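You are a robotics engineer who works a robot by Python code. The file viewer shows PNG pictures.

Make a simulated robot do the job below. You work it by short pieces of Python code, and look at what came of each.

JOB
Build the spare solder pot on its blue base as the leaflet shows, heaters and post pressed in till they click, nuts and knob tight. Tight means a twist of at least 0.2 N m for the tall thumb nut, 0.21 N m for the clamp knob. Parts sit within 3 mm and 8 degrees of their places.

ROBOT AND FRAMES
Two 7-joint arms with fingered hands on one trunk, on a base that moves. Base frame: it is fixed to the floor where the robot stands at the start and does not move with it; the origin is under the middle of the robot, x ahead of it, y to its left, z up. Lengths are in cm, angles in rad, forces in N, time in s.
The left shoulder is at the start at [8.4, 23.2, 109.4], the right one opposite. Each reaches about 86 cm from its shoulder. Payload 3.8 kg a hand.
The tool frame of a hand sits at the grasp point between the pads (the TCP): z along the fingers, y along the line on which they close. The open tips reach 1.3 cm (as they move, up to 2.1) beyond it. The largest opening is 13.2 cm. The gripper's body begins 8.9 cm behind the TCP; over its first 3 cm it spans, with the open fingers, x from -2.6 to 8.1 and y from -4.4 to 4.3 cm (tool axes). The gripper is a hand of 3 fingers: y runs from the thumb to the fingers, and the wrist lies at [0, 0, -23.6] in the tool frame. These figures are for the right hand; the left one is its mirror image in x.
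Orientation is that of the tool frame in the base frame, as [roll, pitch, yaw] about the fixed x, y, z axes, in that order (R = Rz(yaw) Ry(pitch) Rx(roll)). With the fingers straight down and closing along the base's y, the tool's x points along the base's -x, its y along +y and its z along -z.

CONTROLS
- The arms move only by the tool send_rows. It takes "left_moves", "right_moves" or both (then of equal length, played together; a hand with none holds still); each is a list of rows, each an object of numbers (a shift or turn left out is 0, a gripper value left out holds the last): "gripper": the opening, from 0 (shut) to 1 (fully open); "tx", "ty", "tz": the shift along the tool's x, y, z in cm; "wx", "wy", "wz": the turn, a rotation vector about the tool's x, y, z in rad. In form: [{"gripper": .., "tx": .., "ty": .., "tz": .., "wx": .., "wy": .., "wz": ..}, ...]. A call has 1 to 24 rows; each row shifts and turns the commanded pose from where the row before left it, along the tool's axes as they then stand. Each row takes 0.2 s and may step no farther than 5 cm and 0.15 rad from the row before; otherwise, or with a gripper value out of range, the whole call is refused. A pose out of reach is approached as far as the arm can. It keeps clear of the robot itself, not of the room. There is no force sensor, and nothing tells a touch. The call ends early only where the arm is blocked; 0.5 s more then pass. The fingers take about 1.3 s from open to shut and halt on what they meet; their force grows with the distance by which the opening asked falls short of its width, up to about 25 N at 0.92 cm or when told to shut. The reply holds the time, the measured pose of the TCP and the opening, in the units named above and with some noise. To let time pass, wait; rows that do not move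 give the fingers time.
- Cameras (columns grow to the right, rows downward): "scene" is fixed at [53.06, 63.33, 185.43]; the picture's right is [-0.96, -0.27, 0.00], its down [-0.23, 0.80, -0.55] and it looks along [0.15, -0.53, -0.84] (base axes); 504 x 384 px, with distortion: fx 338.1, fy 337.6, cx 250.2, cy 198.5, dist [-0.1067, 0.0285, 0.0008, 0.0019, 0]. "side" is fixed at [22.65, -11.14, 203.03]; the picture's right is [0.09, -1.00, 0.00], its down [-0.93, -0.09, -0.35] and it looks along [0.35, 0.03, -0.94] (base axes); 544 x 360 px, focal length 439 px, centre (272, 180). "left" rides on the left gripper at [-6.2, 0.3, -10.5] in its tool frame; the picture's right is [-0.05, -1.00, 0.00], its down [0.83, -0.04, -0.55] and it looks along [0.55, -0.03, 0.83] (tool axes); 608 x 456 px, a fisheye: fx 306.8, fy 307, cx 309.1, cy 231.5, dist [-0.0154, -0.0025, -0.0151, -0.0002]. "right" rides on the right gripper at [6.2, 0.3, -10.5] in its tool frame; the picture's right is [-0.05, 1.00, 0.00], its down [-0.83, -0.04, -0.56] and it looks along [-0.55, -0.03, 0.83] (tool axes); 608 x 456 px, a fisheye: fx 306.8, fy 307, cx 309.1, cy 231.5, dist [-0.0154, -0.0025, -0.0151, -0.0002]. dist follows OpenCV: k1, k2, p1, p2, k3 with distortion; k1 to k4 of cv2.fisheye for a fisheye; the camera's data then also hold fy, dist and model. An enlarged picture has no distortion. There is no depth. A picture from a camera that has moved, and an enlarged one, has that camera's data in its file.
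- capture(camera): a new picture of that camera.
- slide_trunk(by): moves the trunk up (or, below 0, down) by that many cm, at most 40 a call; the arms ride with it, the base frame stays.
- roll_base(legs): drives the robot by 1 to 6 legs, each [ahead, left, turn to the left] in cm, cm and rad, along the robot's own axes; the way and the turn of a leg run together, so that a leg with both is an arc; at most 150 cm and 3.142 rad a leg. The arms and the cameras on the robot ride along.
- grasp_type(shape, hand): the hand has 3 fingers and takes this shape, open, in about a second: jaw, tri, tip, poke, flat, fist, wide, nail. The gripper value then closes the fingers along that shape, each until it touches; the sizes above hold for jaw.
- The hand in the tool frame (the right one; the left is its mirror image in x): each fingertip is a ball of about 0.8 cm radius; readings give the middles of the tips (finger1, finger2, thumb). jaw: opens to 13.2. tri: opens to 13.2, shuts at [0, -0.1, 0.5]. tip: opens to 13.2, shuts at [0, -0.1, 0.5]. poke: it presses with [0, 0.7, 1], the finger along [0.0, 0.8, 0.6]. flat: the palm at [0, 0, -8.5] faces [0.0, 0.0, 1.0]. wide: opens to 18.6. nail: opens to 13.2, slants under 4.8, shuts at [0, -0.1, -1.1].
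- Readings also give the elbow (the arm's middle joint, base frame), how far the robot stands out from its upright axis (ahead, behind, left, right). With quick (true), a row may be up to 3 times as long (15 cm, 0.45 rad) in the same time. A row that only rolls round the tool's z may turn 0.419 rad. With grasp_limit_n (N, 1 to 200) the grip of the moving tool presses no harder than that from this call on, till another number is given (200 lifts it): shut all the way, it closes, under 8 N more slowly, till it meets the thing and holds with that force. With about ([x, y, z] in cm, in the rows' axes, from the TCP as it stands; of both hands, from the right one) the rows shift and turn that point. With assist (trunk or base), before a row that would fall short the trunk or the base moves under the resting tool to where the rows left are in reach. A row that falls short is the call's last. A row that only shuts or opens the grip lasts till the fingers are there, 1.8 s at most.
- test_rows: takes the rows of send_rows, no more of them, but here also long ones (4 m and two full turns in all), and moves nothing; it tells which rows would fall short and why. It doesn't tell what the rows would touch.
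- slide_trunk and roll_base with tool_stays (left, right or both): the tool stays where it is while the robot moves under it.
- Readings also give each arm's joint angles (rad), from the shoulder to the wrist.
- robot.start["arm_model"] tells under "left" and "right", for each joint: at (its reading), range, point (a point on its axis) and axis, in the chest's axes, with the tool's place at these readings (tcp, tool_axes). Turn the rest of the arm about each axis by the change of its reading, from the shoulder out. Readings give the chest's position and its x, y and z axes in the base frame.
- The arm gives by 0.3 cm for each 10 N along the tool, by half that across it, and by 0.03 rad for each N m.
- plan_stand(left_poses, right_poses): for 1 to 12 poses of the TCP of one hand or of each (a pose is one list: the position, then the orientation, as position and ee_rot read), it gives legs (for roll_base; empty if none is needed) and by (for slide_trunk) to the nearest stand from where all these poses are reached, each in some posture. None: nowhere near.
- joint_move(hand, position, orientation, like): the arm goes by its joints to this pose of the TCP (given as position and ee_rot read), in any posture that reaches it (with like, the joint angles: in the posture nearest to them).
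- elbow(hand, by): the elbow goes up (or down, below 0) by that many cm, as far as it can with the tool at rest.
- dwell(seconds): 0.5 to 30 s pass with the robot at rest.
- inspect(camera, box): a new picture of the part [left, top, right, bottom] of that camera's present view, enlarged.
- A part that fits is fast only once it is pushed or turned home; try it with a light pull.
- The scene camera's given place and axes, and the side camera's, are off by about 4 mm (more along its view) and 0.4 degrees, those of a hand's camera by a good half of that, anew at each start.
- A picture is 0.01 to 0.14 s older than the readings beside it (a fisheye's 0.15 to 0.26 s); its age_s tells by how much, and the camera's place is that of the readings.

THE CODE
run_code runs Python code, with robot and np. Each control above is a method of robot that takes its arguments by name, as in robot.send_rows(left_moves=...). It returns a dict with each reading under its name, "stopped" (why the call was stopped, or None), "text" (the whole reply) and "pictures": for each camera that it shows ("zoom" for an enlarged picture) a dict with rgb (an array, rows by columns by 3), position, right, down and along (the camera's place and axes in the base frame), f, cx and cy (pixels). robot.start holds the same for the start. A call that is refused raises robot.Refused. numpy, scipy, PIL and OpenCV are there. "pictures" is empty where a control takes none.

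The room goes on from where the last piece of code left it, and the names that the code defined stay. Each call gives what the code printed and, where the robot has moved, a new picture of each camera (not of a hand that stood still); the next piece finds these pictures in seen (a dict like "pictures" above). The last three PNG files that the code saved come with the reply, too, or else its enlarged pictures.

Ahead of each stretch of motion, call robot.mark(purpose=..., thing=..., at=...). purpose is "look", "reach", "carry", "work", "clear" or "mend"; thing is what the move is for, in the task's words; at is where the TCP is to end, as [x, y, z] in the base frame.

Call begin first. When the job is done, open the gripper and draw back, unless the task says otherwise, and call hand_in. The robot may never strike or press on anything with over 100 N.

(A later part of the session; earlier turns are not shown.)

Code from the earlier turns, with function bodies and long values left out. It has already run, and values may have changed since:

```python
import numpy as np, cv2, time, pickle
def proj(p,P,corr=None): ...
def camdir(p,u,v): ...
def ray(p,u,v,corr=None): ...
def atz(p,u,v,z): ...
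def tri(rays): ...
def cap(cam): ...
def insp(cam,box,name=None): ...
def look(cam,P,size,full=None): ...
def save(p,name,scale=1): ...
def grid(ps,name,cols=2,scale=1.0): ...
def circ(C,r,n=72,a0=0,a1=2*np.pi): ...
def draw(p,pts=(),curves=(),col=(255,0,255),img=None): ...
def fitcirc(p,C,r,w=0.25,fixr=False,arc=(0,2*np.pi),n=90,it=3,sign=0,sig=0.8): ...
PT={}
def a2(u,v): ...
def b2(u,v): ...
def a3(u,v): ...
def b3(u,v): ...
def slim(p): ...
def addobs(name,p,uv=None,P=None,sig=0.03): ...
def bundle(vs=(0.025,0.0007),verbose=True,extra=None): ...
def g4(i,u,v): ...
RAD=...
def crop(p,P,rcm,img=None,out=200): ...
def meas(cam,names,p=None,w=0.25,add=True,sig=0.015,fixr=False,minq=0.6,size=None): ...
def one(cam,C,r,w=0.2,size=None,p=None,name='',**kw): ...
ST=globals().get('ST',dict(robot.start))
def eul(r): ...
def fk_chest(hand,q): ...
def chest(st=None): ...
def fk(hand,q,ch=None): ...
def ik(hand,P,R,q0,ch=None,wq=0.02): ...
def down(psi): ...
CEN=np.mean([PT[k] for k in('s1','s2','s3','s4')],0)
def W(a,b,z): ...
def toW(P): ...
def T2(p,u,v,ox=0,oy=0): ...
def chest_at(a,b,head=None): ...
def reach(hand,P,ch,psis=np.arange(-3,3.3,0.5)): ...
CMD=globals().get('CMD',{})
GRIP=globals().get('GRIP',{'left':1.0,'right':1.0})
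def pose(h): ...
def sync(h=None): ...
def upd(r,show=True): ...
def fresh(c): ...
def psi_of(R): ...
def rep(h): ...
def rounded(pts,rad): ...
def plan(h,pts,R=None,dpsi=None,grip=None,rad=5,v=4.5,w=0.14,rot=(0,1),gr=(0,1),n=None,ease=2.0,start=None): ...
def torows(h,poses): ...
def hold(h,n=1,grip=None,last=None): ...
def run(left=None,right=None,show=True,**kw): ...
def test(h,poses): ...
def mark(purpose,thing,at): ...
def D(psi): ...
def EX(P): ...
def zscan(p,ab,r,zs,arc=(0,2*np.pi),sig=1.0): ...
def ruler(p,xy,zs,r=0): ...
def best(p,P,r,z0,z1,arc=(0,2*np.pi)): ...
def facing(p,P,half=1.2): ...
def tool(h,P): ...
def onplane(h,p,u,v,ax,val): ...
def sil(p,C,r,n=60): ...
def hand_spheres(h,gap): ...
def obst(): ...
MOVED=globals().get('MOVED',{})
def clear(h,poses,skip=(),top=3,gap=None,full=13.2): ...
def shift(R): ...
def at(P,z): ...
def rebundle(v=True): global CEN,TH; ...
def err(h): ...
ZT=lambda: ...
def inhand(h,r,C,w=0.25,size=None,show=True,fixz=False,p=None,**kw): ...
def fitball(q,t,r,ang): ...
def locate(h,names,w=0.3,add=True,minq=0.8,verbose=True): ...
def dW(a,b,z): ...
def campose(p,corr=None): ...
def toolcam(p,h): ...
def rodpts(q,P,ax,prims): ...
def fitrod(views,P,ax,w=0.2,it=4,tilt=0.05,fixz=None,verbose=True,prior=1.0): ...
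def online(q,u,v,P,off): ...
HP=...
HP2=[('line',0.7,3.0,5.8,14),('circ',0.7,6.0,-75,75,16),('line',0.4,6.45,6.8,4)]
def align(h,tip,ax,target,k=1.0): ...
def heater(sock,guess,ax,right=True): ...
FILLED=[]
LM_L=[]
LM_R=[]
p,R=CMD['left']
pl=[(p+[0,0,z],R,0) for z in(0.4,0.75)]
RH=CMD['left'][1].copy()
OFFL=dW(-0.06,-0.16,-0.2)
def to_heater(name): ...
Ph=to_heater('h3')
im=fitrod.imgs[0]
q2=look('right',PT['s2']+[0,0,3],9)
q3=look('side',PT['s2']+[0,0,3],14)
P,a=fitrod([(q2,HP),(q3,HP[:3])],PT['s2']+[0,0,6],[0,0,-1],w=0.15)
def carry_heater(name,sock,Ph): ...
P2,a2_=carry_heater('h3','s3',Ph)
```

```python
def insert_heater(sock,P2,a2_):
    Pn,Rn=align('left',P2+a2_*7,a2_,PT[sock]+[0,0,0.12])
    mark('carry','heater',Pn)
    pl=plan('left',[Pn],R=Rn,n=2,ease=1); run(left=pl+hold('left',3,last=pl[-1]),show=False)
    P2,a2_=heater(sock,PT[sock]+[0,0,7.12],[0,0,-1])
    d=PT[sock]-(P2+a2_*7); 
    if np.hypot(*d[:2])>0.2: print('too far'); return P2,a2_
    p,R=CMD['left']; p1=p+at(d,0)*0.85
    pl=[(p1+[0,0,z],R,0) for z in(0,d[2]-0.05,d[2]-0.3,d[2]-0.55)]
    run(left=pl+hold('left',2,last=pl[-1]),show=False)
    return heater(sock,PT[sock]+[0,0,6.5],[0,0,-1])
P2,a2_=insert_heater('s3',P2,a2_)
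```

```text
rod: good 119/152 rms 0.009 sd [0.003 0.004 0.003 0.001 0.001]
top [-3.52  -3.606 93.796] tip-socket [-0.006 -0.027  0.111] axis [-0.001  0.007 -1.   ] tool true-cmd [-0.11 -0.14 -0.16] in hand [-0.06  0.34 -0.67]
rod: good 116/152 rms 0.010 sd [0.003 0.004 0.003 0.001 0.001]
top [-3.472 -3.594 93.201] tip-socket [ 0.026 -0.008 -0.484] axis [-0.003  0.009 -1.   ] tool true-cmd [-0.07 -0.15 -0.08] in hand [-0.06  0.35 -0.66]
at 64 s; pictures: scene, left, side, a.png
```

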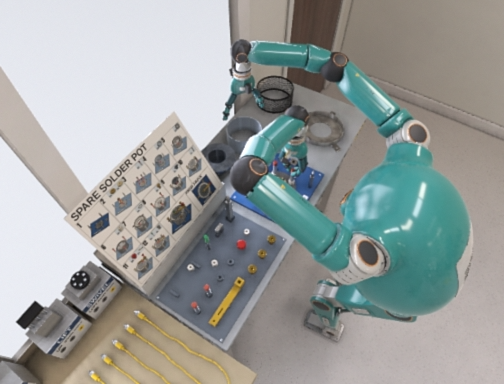

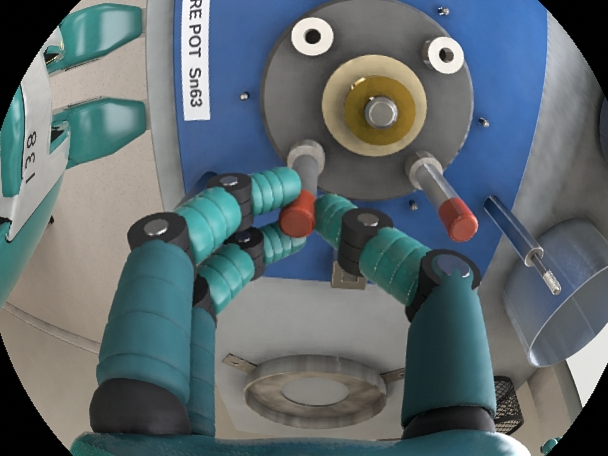

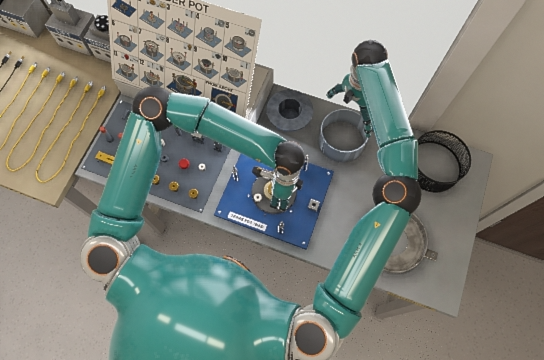

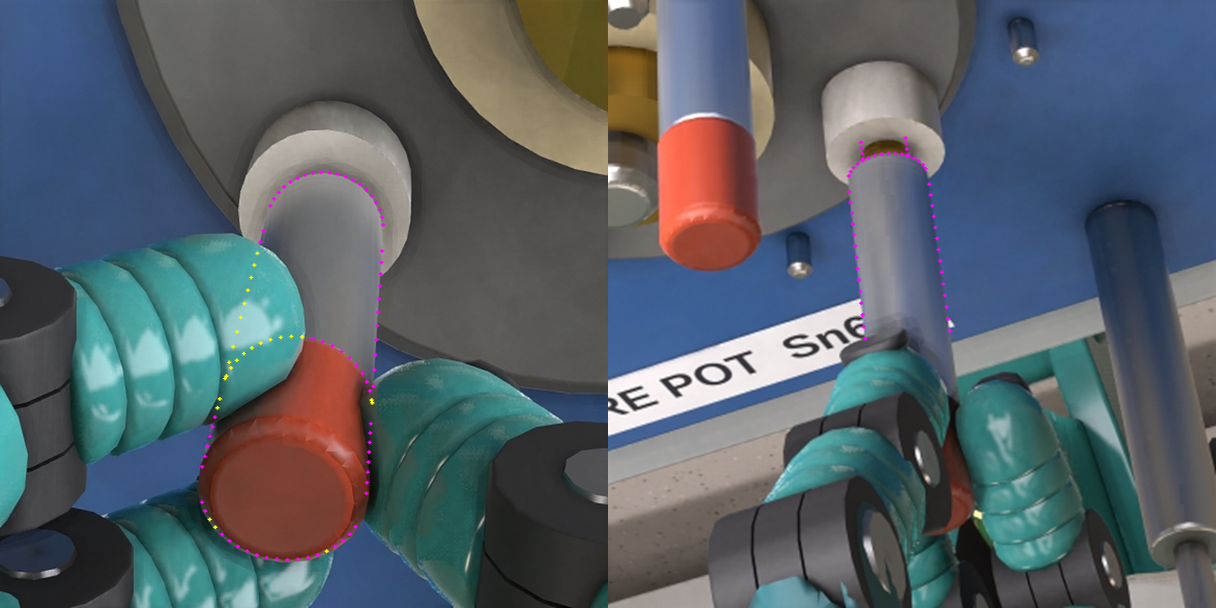

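```python
def press_heater(sock,P2,a2_):
    p,R=CMD['left']; p1=p+at(PT[sock]-P2,0)*0.8; dz=P2[2]-(PT[sock][2]+6.0)+0.52
    mark('work','heater',p1-[0,0,dz])
    pl=[(p1-[0,0,z*dz],R,0) for z in(0.2,0.43,0.67,0.86,1)]
    run(left=pl+hold('left',2,last=pl[-1]),grasp_limit_n=20,show=False)
    print('pressed'); heater(sock,PT[sock]+[0,0,6.05],[0,0,-1])
    p,R=CMD['left']; pl=[(p+[0,0,z],R,0) for z in(0.4,0.72)]
    run(left=pl+hold('left',2,last=pl[-1]),show=False)
    print('pulled'); return heater(sock,PT[sock]+[0,0,6.1],[0,0,-1])
P2,a2_=press_heater('s3',P2,a2_)
```

```text
pressed
rod: good 91/152 rms 0.010 sd [0.003 0.004 0.003 0.001 0.001]
top [-3.637 -3.575 92.688] tip-socket [ 0.058 -0.011 -0.994] axis [ 0.023 -0.002 -1.   ] tool true-cmd [-0.01 -0.14  0.35] in hand [-0.03  0.52 -0.74]
pulled
rod: good 100/152 rms 0.009 sd [0.003 0.004 0.003 0.001 0.001]
top [-3.619 -3.5   92.786] tip-socket [ 0.034 -0.046 -0.897] axis [ 0.013 -0.015 -1.   ] tool true-cmd [-0.02 -0.13 -0.3 ] in hand [-0.09  0.5  -0.77]
at 67 s; pictures: scene, left, side, a.png
```

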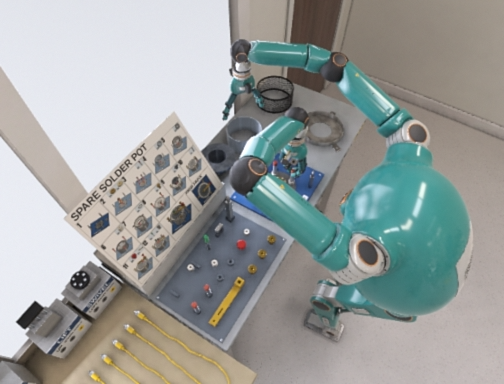

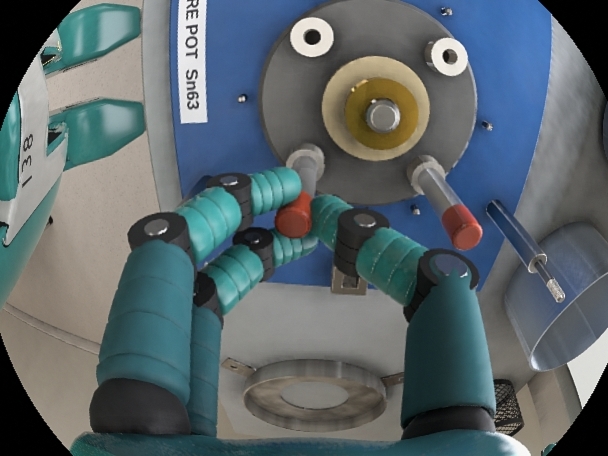

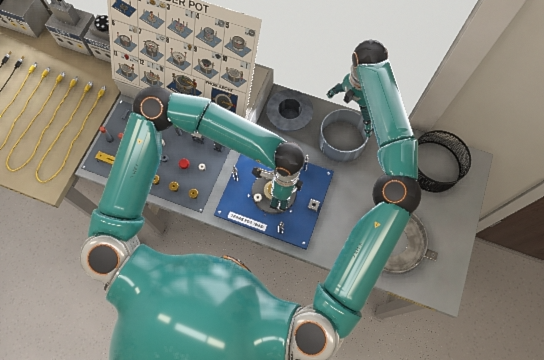

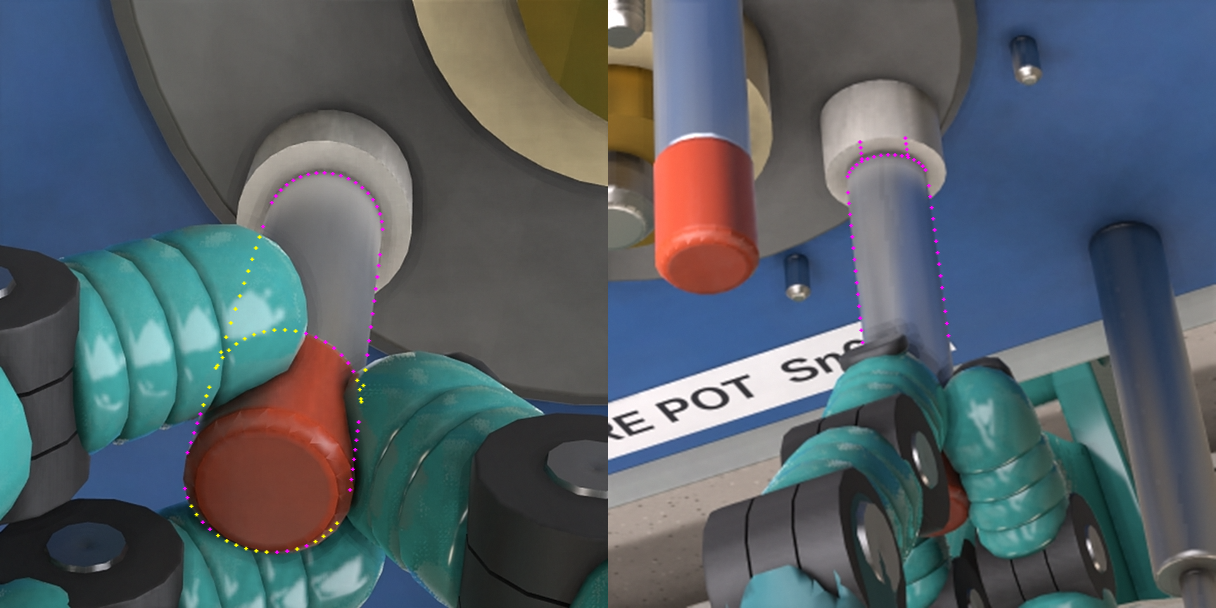

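```python
FILLED.append('s3'); MOVED['s3']=(-3.535,-3.535,0.7,92.8)
OFFL=dW(-0.08,-0.14,-0.12)
def to_heater(name):
    p,R=CMD['left']
    mark('clear','heater',p)
    run(left=[(p-[0,0,0.15],R,0)],show=False); run(left=hold('left',1,grip=0.17),show=False)
    p=CMD['left'][0]
    P=PT[name]-RH@np.array([-0.02,0.35,-0.55])-OFFL
    pl=plan('left',[at(p,98.5),W(-3,20,98.5),at(P,98),P],R=RH,rad=[4.5,10,4.5])
    print(clear('left',pl,skip=[name]+FILLED[-1:]),clear('left',pl[3:],skip=[name]))
    mark('reach','heater',P)
    run(left=pl+hold('left',2,last=pl[-1]))
    f=toolcam(fresh('left'),'left'); q=toolcam(look('left',np.array([0,0.3,1.8]),6,full=f),'left')
    Ph,ah=fitrod([(q,HP)],[-0.02,0.35,-0.55],RH.T@[0,0,-1],w=0.3,tilt=0.005); print('heater in tool',Ph,ah)
    return Ph
Ph=to_heater('h2'); save(fitrod.imgs[0],'b.png')
if np.hypot(Ph[0],Ph[1]-0.35)<0.3 and abs(Ph[2]+0.6)<0.3:
    RAD['ringp']=1.8; 
    P2,a2_=carry_heater('h2','s1',Ph)
```

```text
[('s2', (2.58, 0)), ('stN', (2.9, 0)), ('stL', (2.99, 4))] [('stL', (2.99, 1)), ('h1', (3.35, 12)), ('post', (4.4, 4))]
left W[-1.1  45.71 90.97] psi 1.571 tilt [-0.0326  0.008 ] gap 2.35 | meas-cmd W[-0.02 -0.12 -0.07] rot [-0.0045  0.001   0.0002] | q [ 2.15  1.95 -1.67  1.98 -1.31  1.51  0.45] t 72.0
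rod: good 92/100 rms 0.007 sd [0.011 0.002 0.016 0.001 0.001]
heater in tool [-0.0166  0.4425 -0.7856] [ 0.0124 -0.0343  0.9993]
gap 0.5 [[-1.2, 1.13, 0.53], [1.1, 1.04, 0.44], [0.02, -0.9, 0.45]]
[('h1', (3.46, 0)), ('pin', (4.45, 14)), ('s2', (4.51, 14))]
left W[ 3.81  3.45 93.3 ] psi 1.571 tilt [-0.0326  0.008 ] gap 0.45 | meas-cmd W[-0.15 -0.21 -0.16] rot [-0.0045  0.001   0.0002] | q [ 2.37  0.82 -1.61  1.75 -1.16  1.4   1.36] t 77.9
rod: good 108/152 rms 0.009 sd [0.003 0.004 0.003 0.001 0.001]
top [ 3.501  3.536 94.071] tip-socket [ 0.034 -0.026  0.386] axis [ 0.009 -0.006 -1.   ] tool true-cmd [-0.07 -0.11 -0.06] in hand [ 0.01  0.41 -0.66]
at 78 s; pictures: scene, left, side, b.png, a.png
```

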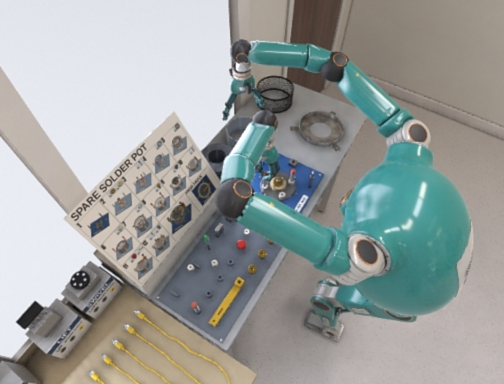

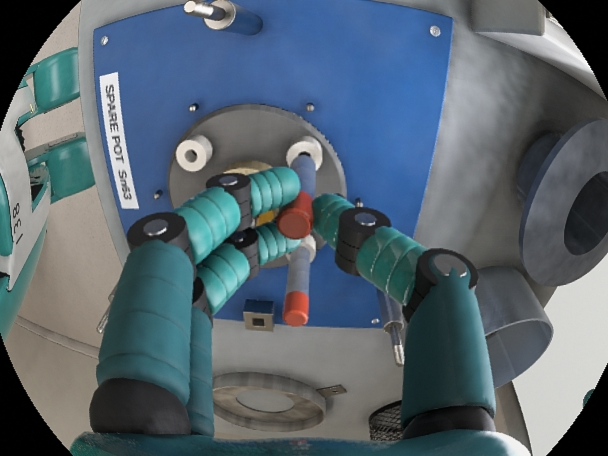

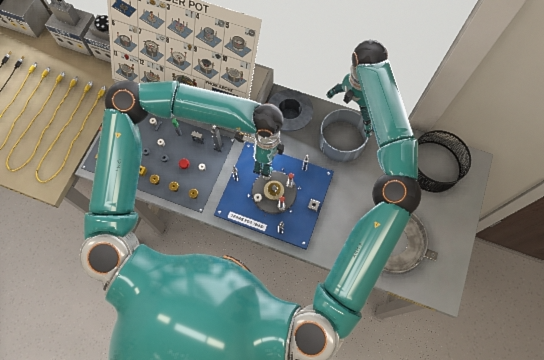

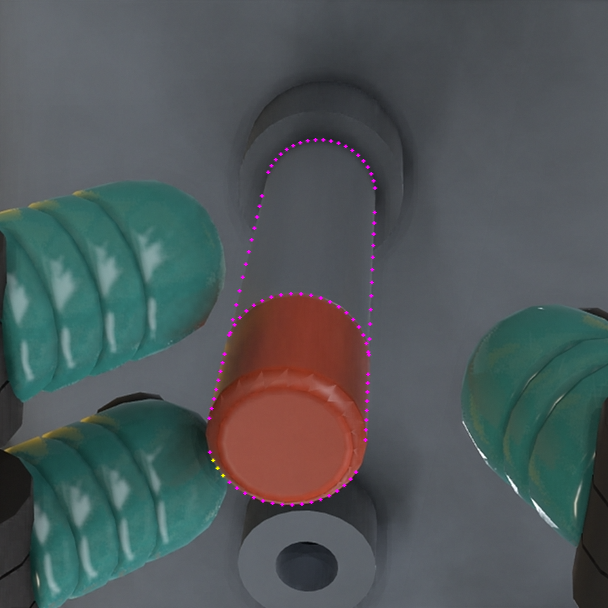

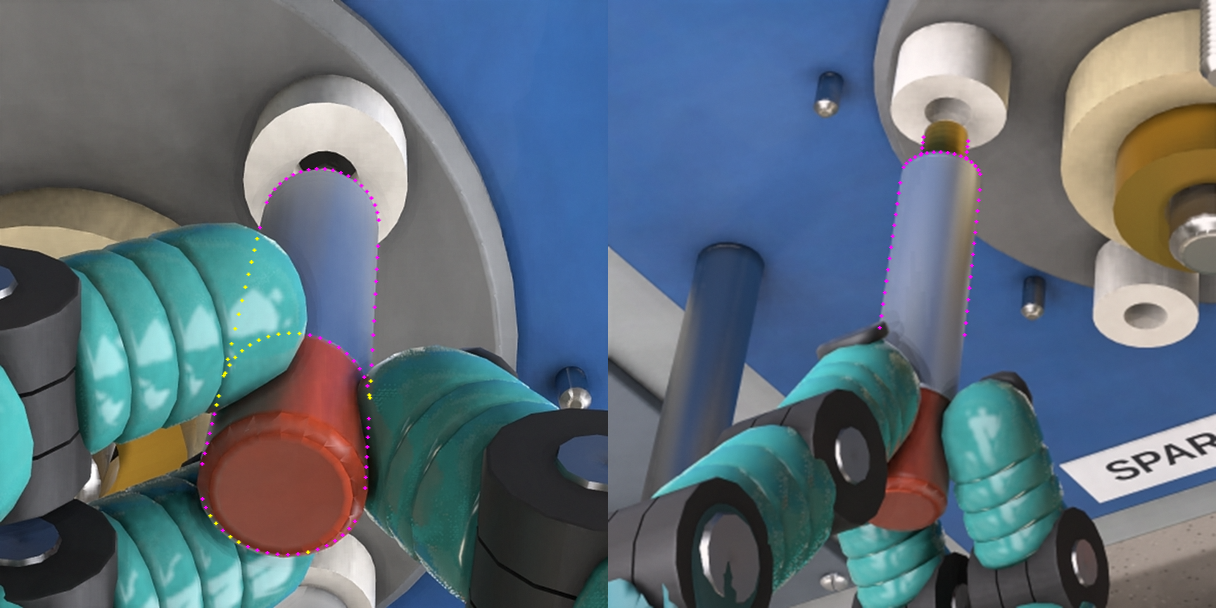

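```python
def heater(sock,guess,ax,right=True):
    fresh('left'); pt,Rt=locate('left',[s for s in('s1','s2','s3','s4') if s not in FILLED]+LM_L,verbose=False,minq=0.5,add=False,w=0.25); T=locate.tiles
    q=look('left',guess-[0,0,3.5],6); views=[(q,HP)]
    if right:
        fresh('right'); locate('right',[s for s in('s1','s2','s3','s4') if s not in FILLED]+LM_R,verbose=False,add=False,minq=0.5,w=0.25); T+=locate.tiles
        views.append((look('right',guess-[0,0,4],9),HP2))
    P,a=fitrod(views,guess,ax,w=0.15); print('top',toW(P).round(3),'tip-socket',(toW(P+a*7)-toW(PT[sock])).round(3),'axis',a.round(3),'tool true-cmd',(toW(pt)-toW(CMD['left'][0])).round(2),'in hand',((P-pt)@Rt).round(2))
    grid([draw(v[0],[],[circ(PT[sock],1.05),circ(PT[sock],0.433)],img=im,col=(0,255,0)) for v,im in zip(views,fitrod.imgs)],'a.png'); return P,a
P2,a2_=heater('s1',P2,a2_)
d=PT['s1']-(P2+a2_*7)
if np.hypot(*d[:2])<0.1:
    p,R=CMD['left']; p1=p+at(d,0)*0.85; mark('carry','heater',p1+[0,0,d[2]-0.55])
    pl=[(p1+[0,0,z],R,0) for z in(d[2]*0.5,d[2]-0.05,d[2]-0.3,d[2]-0.55)]
    run(left=pl+hold('left',2,last=pl[-1]),show=False)
    P2,a2_=heater('s1',PT['s1']+[0,0,6.5],[0,0,-1])
```

```text
rod: good 114/152 rms 0.009 sd [0.003 0.005 0.003 0.001 0.001]
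top [ 3.481  3.548 94.077] tip-socket [ 0.015 -0.03   0.392] axis [ 0.008 -0.009 -1.   ] tool true-cmd [-0.09 -0.12 -0.1 ] in hand [-0.01  0.41 -0.71]
rod: good 103/152 rms 0.008 sd [0.003 0.004 0.003 0.001 0.001]
top [ 3.422  3.475 93.097] tip-socket [-0.02  -0.045 -0.587] axis [ 0.014 -0.001 -1.   ] tool true-cmd [-0.15 -0.21 -0.13] in hand [ 0.   0.4 -0.7]
at 79 s; pictures: scene, left, side, a.png
```

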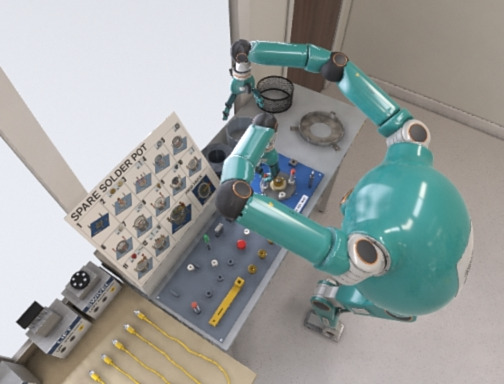

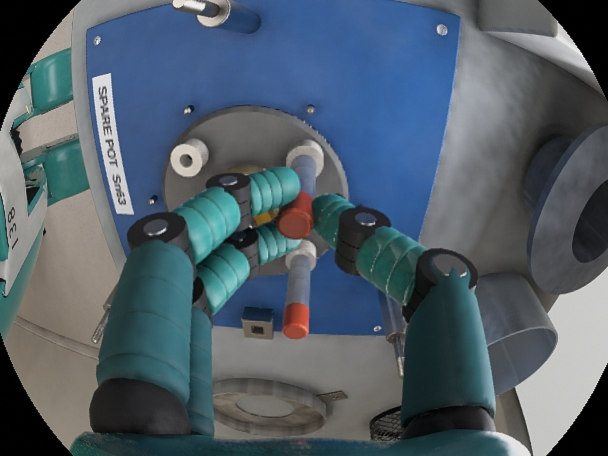

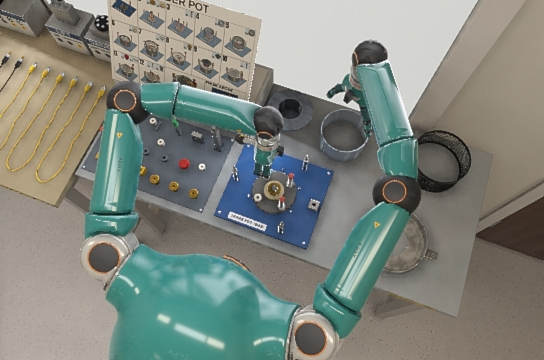

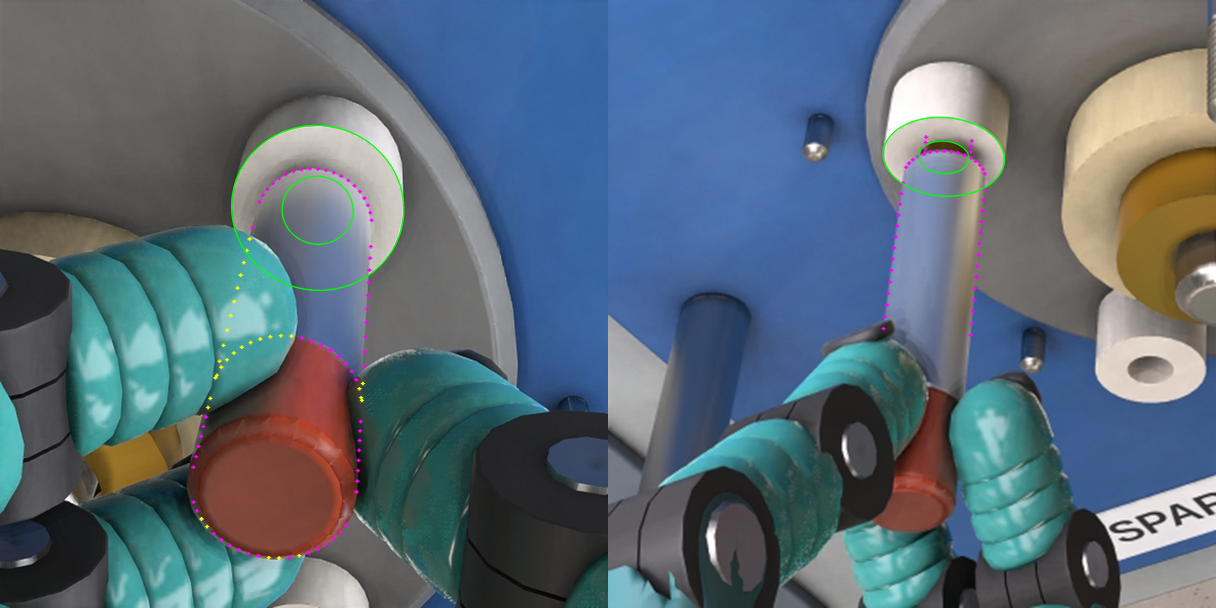

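```python
def press_heater(sock,P2,a2_):
    p,R=CMD['left']; p1=p+at(PT[sock]-P2,0)*0.8; dz=P2[2]-(PT[sock][2]+6.0)+0.52
    mark('work','heater',p1-[0,0,dz])
    pl=[(p1-[0,0,z*dz],R,0) for z in(0.2,0.43,0.67,0.86,1)]
    run(left=pl+hold('left',2,last=pl[-1]),grasp_limit_n=15,show=False)
    print('pressed'); heater(sock,PT[sock]+[0,0,6.05],[0,0,-1])
    p,R=CMD['left']; pl=[(p+[0,0,z],R,0) for z in(0.4,0.76)]
    run(left=pl+hold('left',2,last=pl[-1]),show=False)
    print('pulled'); return heater(sock,PT[sock]+[0,0,6.1],[0,0,-1])
P2,a2_=press_heater('s1',P2,a2_)
```

```text
pressed
rod: good 92/152 rms 0.010 sd [0.003 0.005 0.003 0.001 0.001]
top [ 3.52   3.518 92.697] tip-socket [ 0.036 -0.006 -0.988] axis [ 0.008 -0.001 -1.   ] tool true-cmd [-0.09 -0.24  0.31] in hand [-0.02  0.46 -0.79]
pulled
rod: good 102/152 rms 0.009 sd [0.003 0.004 0.003 0.001 0.001]
top [ 3.535  3.591 92.774] tip-socket [ 0.001 -0.049 -0.91 ] axis [-0.004 -0.015 -1.   ] tool true-cmd [-0.1  -0.22 -0.34] in hand [-0.07  0.43 -0.76]
at 82 s; pictures: scene, left, side, a.png
```

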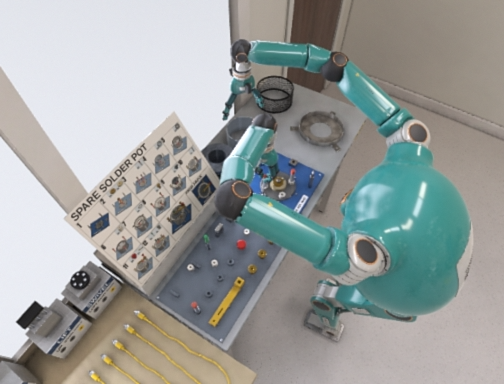

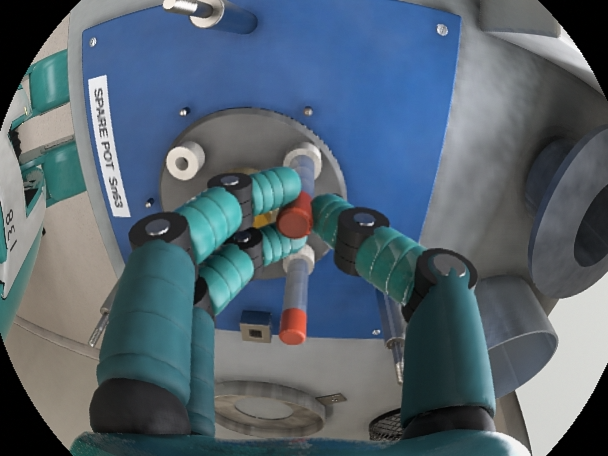

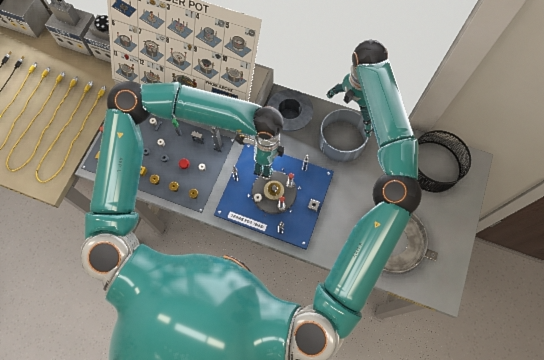

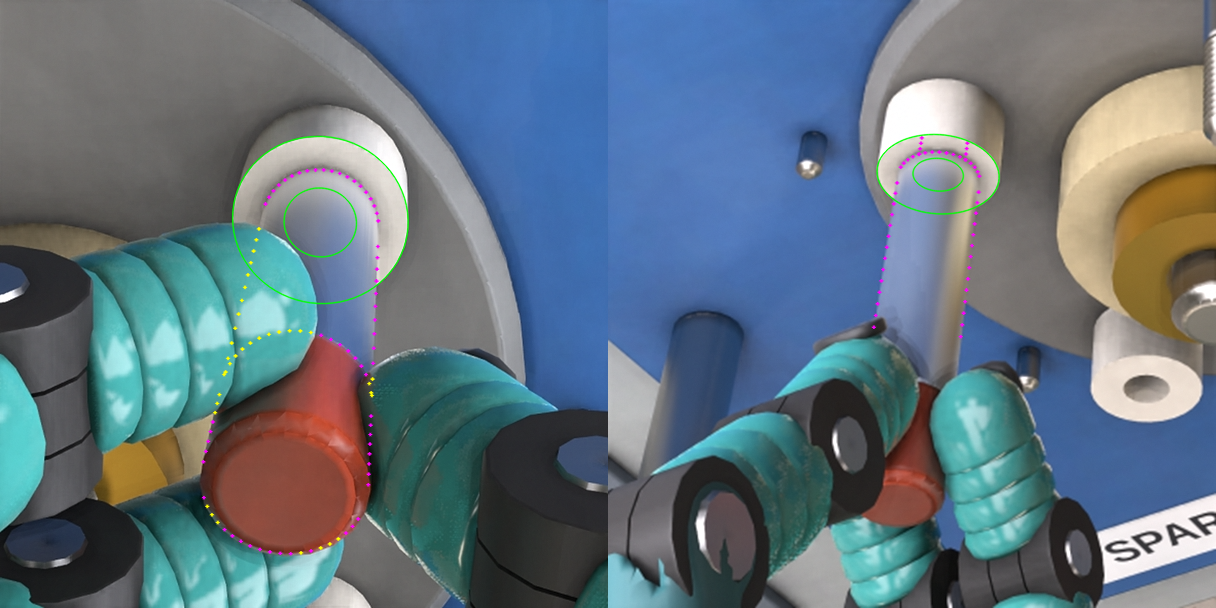

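```python
FILLED.append('s1'); MOVED['s1']=(3.535,3.535,0.7,92.8); LM_L[:]=['s1']; LM_R[:]=['s1','s3']
Ph=to_heater('h1'); save(fitrod.imgs[0],'b.png')
if np.hypot(Ph[0],Ph[1]-0.35)<0.3 and abs(Ph[2]+0.65)<0.3:
    P2,a2_=carry_heater('h1','s4',Ph)
```

```text
[('stL', (3.14, 2)), ('post', (3.69, 5)), ('pin', (3.98, 0))] [('stL', (3.21, 0)), ('post', (3.69, 2)), ('h2', (5.73, 12))]
left W[-1.13 51.63 90.91] psi 1.570 tilt [-0.0332  0.0061] gap 2.34 | meas-cmd W[-0.05 -0.19 -0.13] rot [-0.0064  0.0015 -0.0008] | q [ 2.1   1.99 -1.67  1.83 -1.31  1.52  0.26] t 87.3
rod: good 90/100 rms 0.008 sd [0.011 0.002 0.016 0.001 0.001]
heater in tool [-0.0309  0.512  -0.7081] [ 0.0058 -0.0336  0.9994]
gap 0.61 [[-1.14, 1.04, 0.46], [1.15, 0.76, 0.47], [-0.01, -1.12, 0.34]]
[('s1', (3.46, 15)), ('s3', (4.5, 15)), ('pin', (4.64, 15))]
left W[-3.11  3.43 93.59] psi 1.570 tilt [-0.0332  0.0061] gap 0.61 | meas-cmd W[ 0.   -0.23  0.06] rot [-0.0064  0.0015 -0.0008] | q [ 2.44  0.86 -1.6   2.   -1.14  1.33  1.56] t 93.8
rod: good 93/152 rms 0.008 sd [0.003 0.004 0.003 0.001 0.001]
top [-3.347  3.468 94.054] tip-socket [0.101 0.025 0.371] axis [-0.009  0.016 -1.   ] tool true-cmd [ 0.03 -0.21 -0.06] in hand [-0.02  0.28 -0.57]
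at 94 s; pictures: scene, left, side, b.png, a.png
```

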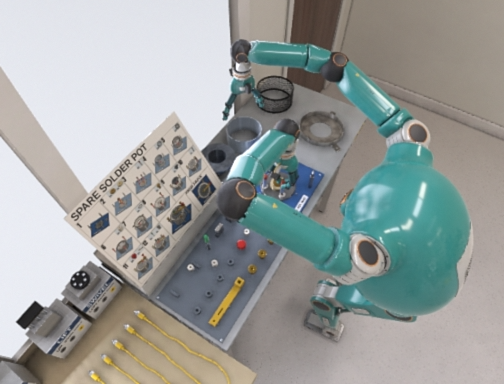

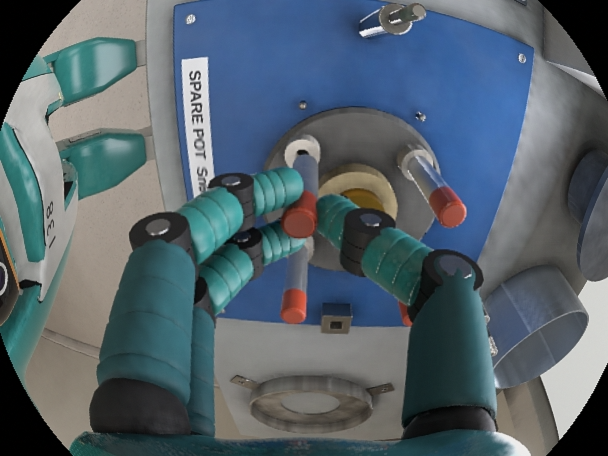

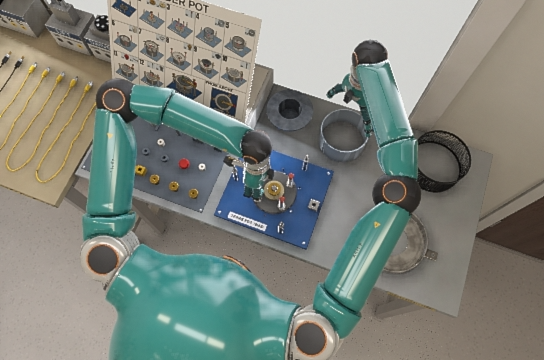

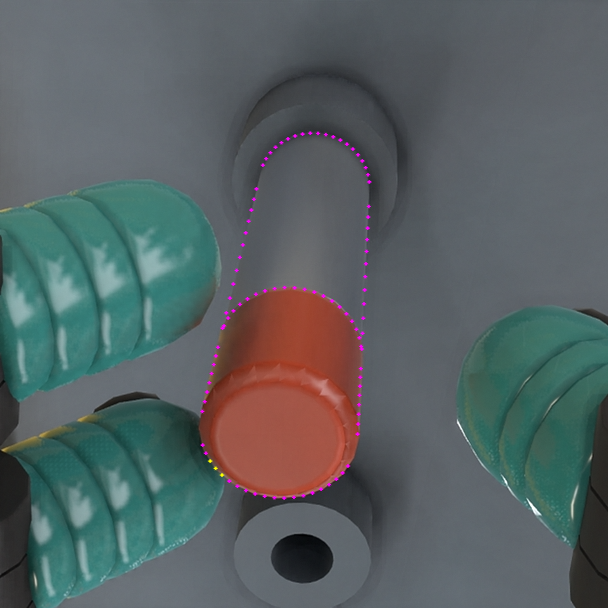

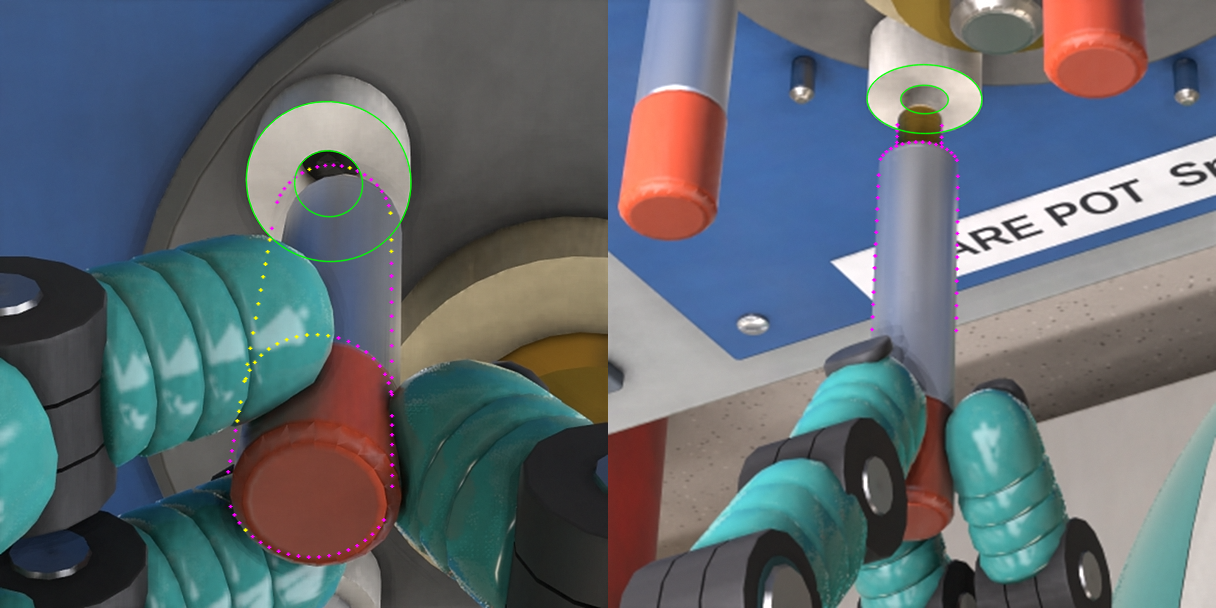

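```python
P2,a2_=heater('s4',P2+dW(0.1,0,0),[0,0,-1])
P2,a2_=heater('s4',P2,a2_)
```

```text
rod: good 114/152 rms 0.007 sd [0.002 0.003 0.002 0.001 0.001]
top [-3.273  3.458 94.141] tip-socket [ 0.246 -0.066  0.456] axis [-0.002  0.002 -1.   ] tool true-cmd [ 0.03 -0.21 -0.06] in hand [-0.01  0.21 -0.66]
rod: good 114/152 rms 0.007 sd [0.003 0.004 0.002 0.001 0.001]
top [-3.275  3.457 94.141] tip-socket [ 0.243 -0.068  0.456] axis [-0.002  0.002 -1.   ] tool true-cmd [ 0.03 -0.2  -0.06] in hand [-0.    0.22 -0.66]
at 94 s; pictures: a.png
```

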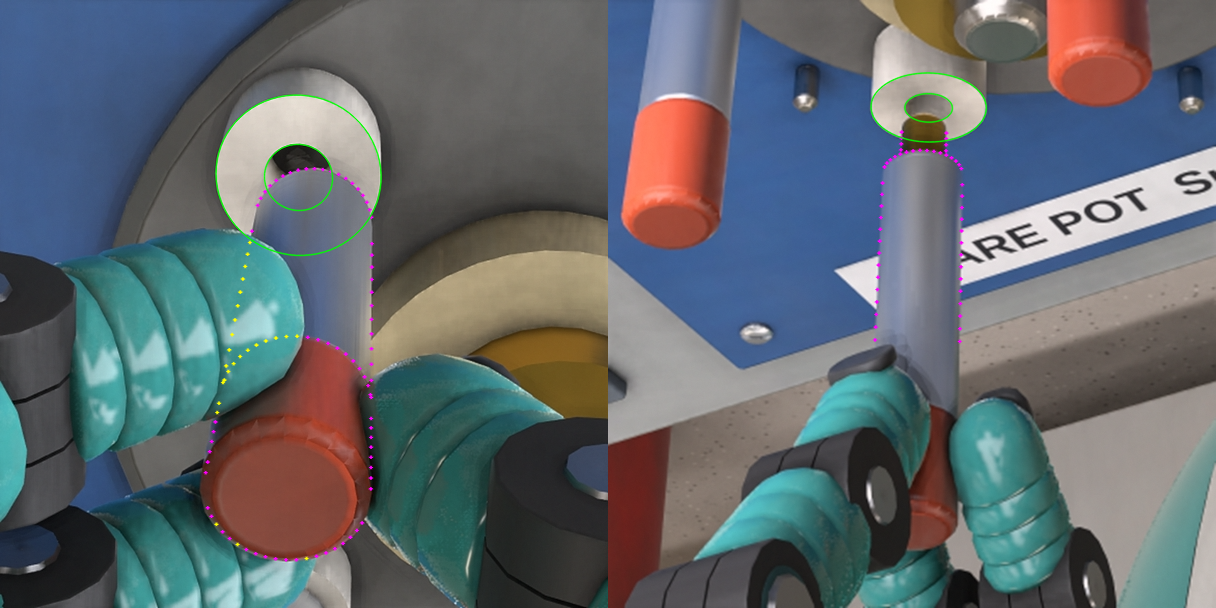

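```python
P2,a2_=insert_heater('s4',P2,a2_)
```

```text
rod: good 118/152 rms 0.010 sd [0.003 0.004 0.003 0.001 0.001]
top [-3.598  3.574 93.831] tip-socket [-0.061  0.043  0.146] axis [ 0.  0. -1.] tool true-cmd [-0.02 -0.18 -0.04] in hand [-0.02  0.23 -0.66]
rod: good 111/152 rms 0.010 sd [0.003 0.004 0.003 0.001 0.001]
top [-3.51   3.605 93.094] tip-socket [ 0.011  0.027 -0.591] axis [-0.004 -0.006 -1.   ] tool true-cmd [ 0.   -0.12 -0.1 ] in hand [-0.02  0.21 -0.68]
at 96 s; pictures: scene, left, side, a.png
```

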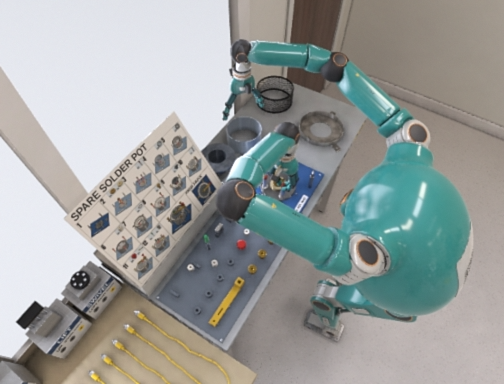

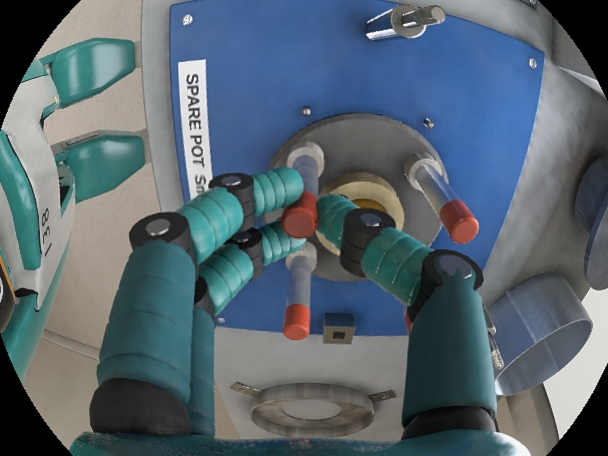

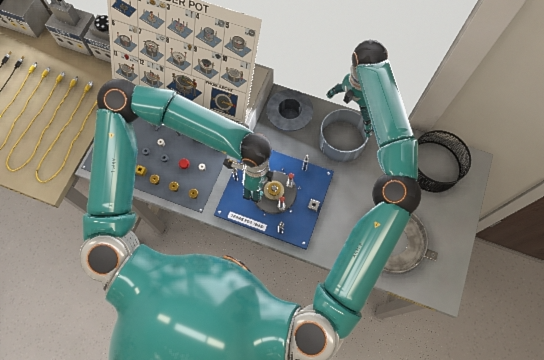

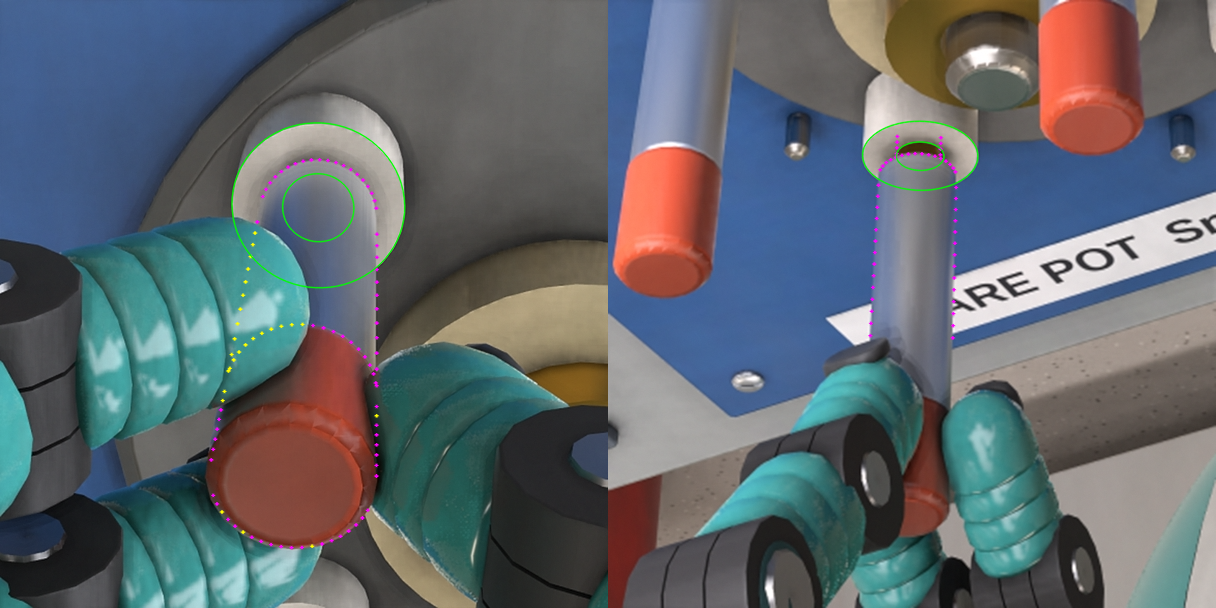

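```python
P2,a2_=press_heater('s4',P2,a2_)
```

```text
pressed
rod: good 98/152 rms 0.010 sd [0.003 0.004 0.003 0.001 0.001]
top [-3.634  3.537 92.681] tip-socket [ 0.046 -0.007 -1.003] axis [ 0.019 -0.007 -1.   ] tool true-cmd [ 0.03 -0.15  0.37] in hand [-0.04  0.35 -0.73]
pulled
rod: good 101/152 rms 0.009 sd [0.003 0.004 0.003 0.001 0.001]
top [-3.627  3.606 92.774] tip-socket [ 0.03  -0.038 -0.909] axis [ 0.012 -0.02  -1.   ] tool true-cmd [ 0.03 -0.13 -0.24] in hand [-0.09  0.34 -0.67]
at 99 s; pictures: scene, left, side, a.png
```

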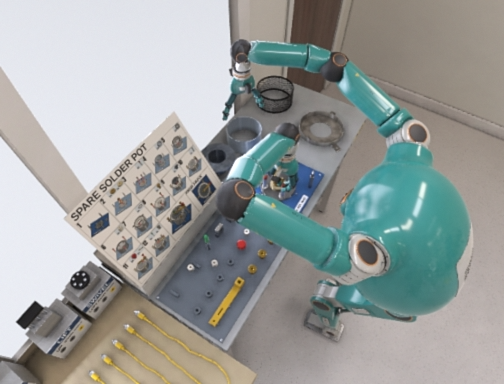

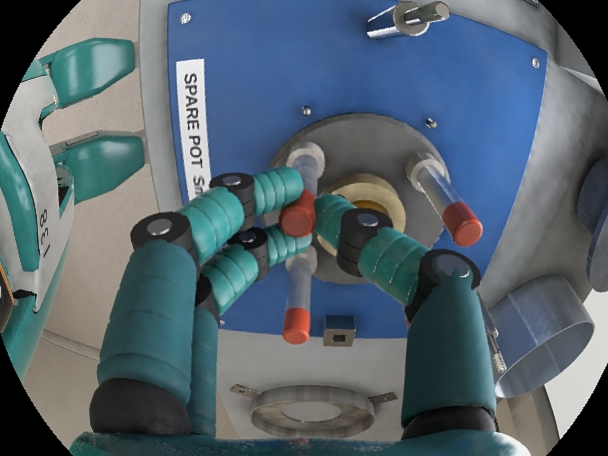

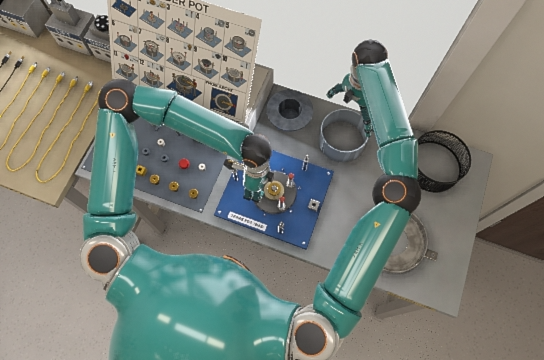

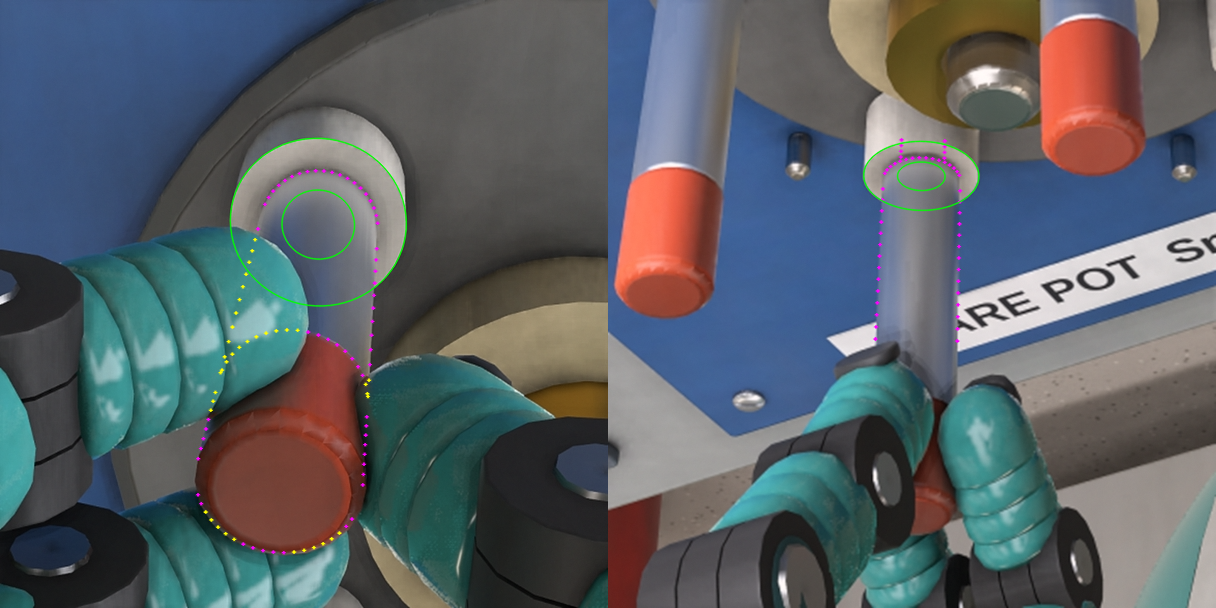

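```python
FILLED.append('s4'); MOVED['s4']=(-3.535,3.535,0.7,92.8)
p,R=CMD['left']
mark('clear','heater',at(PT['sp2'],99))
run(left=[(p-[0,0,0.15],R,0)],show=False); run(left=hold('left',1,grip=0.17),show=False)
p=CMD['left'][0]; P=at(PT['sp2'],99)
pl=plan('left',[at(p,99.5),W(-3,20,100),P],R=D(np.pi/2),rad=[4.5,10],grip=0.25,gr=(0.2,1))
print(clear('left',pl[2:]))
run(left=pl)
mark('reach','reflector',at(PT['refl'],101))
r=upd(robot.grasp_type(shape='wide',hand='right')); GRIP['right']=1.0; r=upd(robot.dwell(seconds=0.5)); print(ST['right_fingertips'],ST['right_finger_gap'])
fresh('right'); fresh('left')
pt,Rt=locate('right',['s1','s3','s4'],minq=0.5,add=False)
for k in FILLED:
    q2=look('right',PT[k]+[0,0,3],9); q3=look('side',PT[k]+[0,0,3],14)
    P,a=fitrod([(q2,HP),(q3,HP[:3])],PT[k]+[0,0,6.05],[0,0,-1],w=0.15,verbose=False); print(k,toW(P),a)
grid([look('side',CEN,18),look('scene',CEN,18)],'a.png',scale=1.3)
```

```text
[('stL', (4.25, 1)), ('post', (4.6, 3)), ('s4', (5.69, 0))]
left W[ 2.54 36.63 99.  ] psi 1.570 tilt [-0.0023 -0.0025] gap 3.25 | meas-cmd W[-0.03 -0.1   0.  ] rot [-0.0025  0.0023 -0.0009] | q [ 2.3   1.72 -1.55  1.94 -1.21  1.66  0.7 ] t 103.1
[[1.21, 10.2, -1.17], [-1.16, 10.26, -1.33], [0.0, -10.17, -1.53]] 18.5
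locate right n 3 cam shift [-0.049  0.073 -0.051  0.    -0.     0.   ] | true-read [ 0.07   0.015 -0.089] true-cmd [ 0.011  0.021 -0.079] cost 0.3
s2 [ 3.542  -3.5273 92.7637] [ 0.0025 -0.0079 -1.    ]
s3 [-3.5431 -3.5214 92.7523] [ 0.0057 -0.0049 -1.    ]
s1 [ 3.5443  3.5412 92.7677] [ 0.0025 -0.0063 -1.    ]
s4 [-3.5317  3.5386 92.7649] [ 0.0055 -0.0076 -1.    ]
at 105 s; pictures: scene, right, left, side, a.png
```

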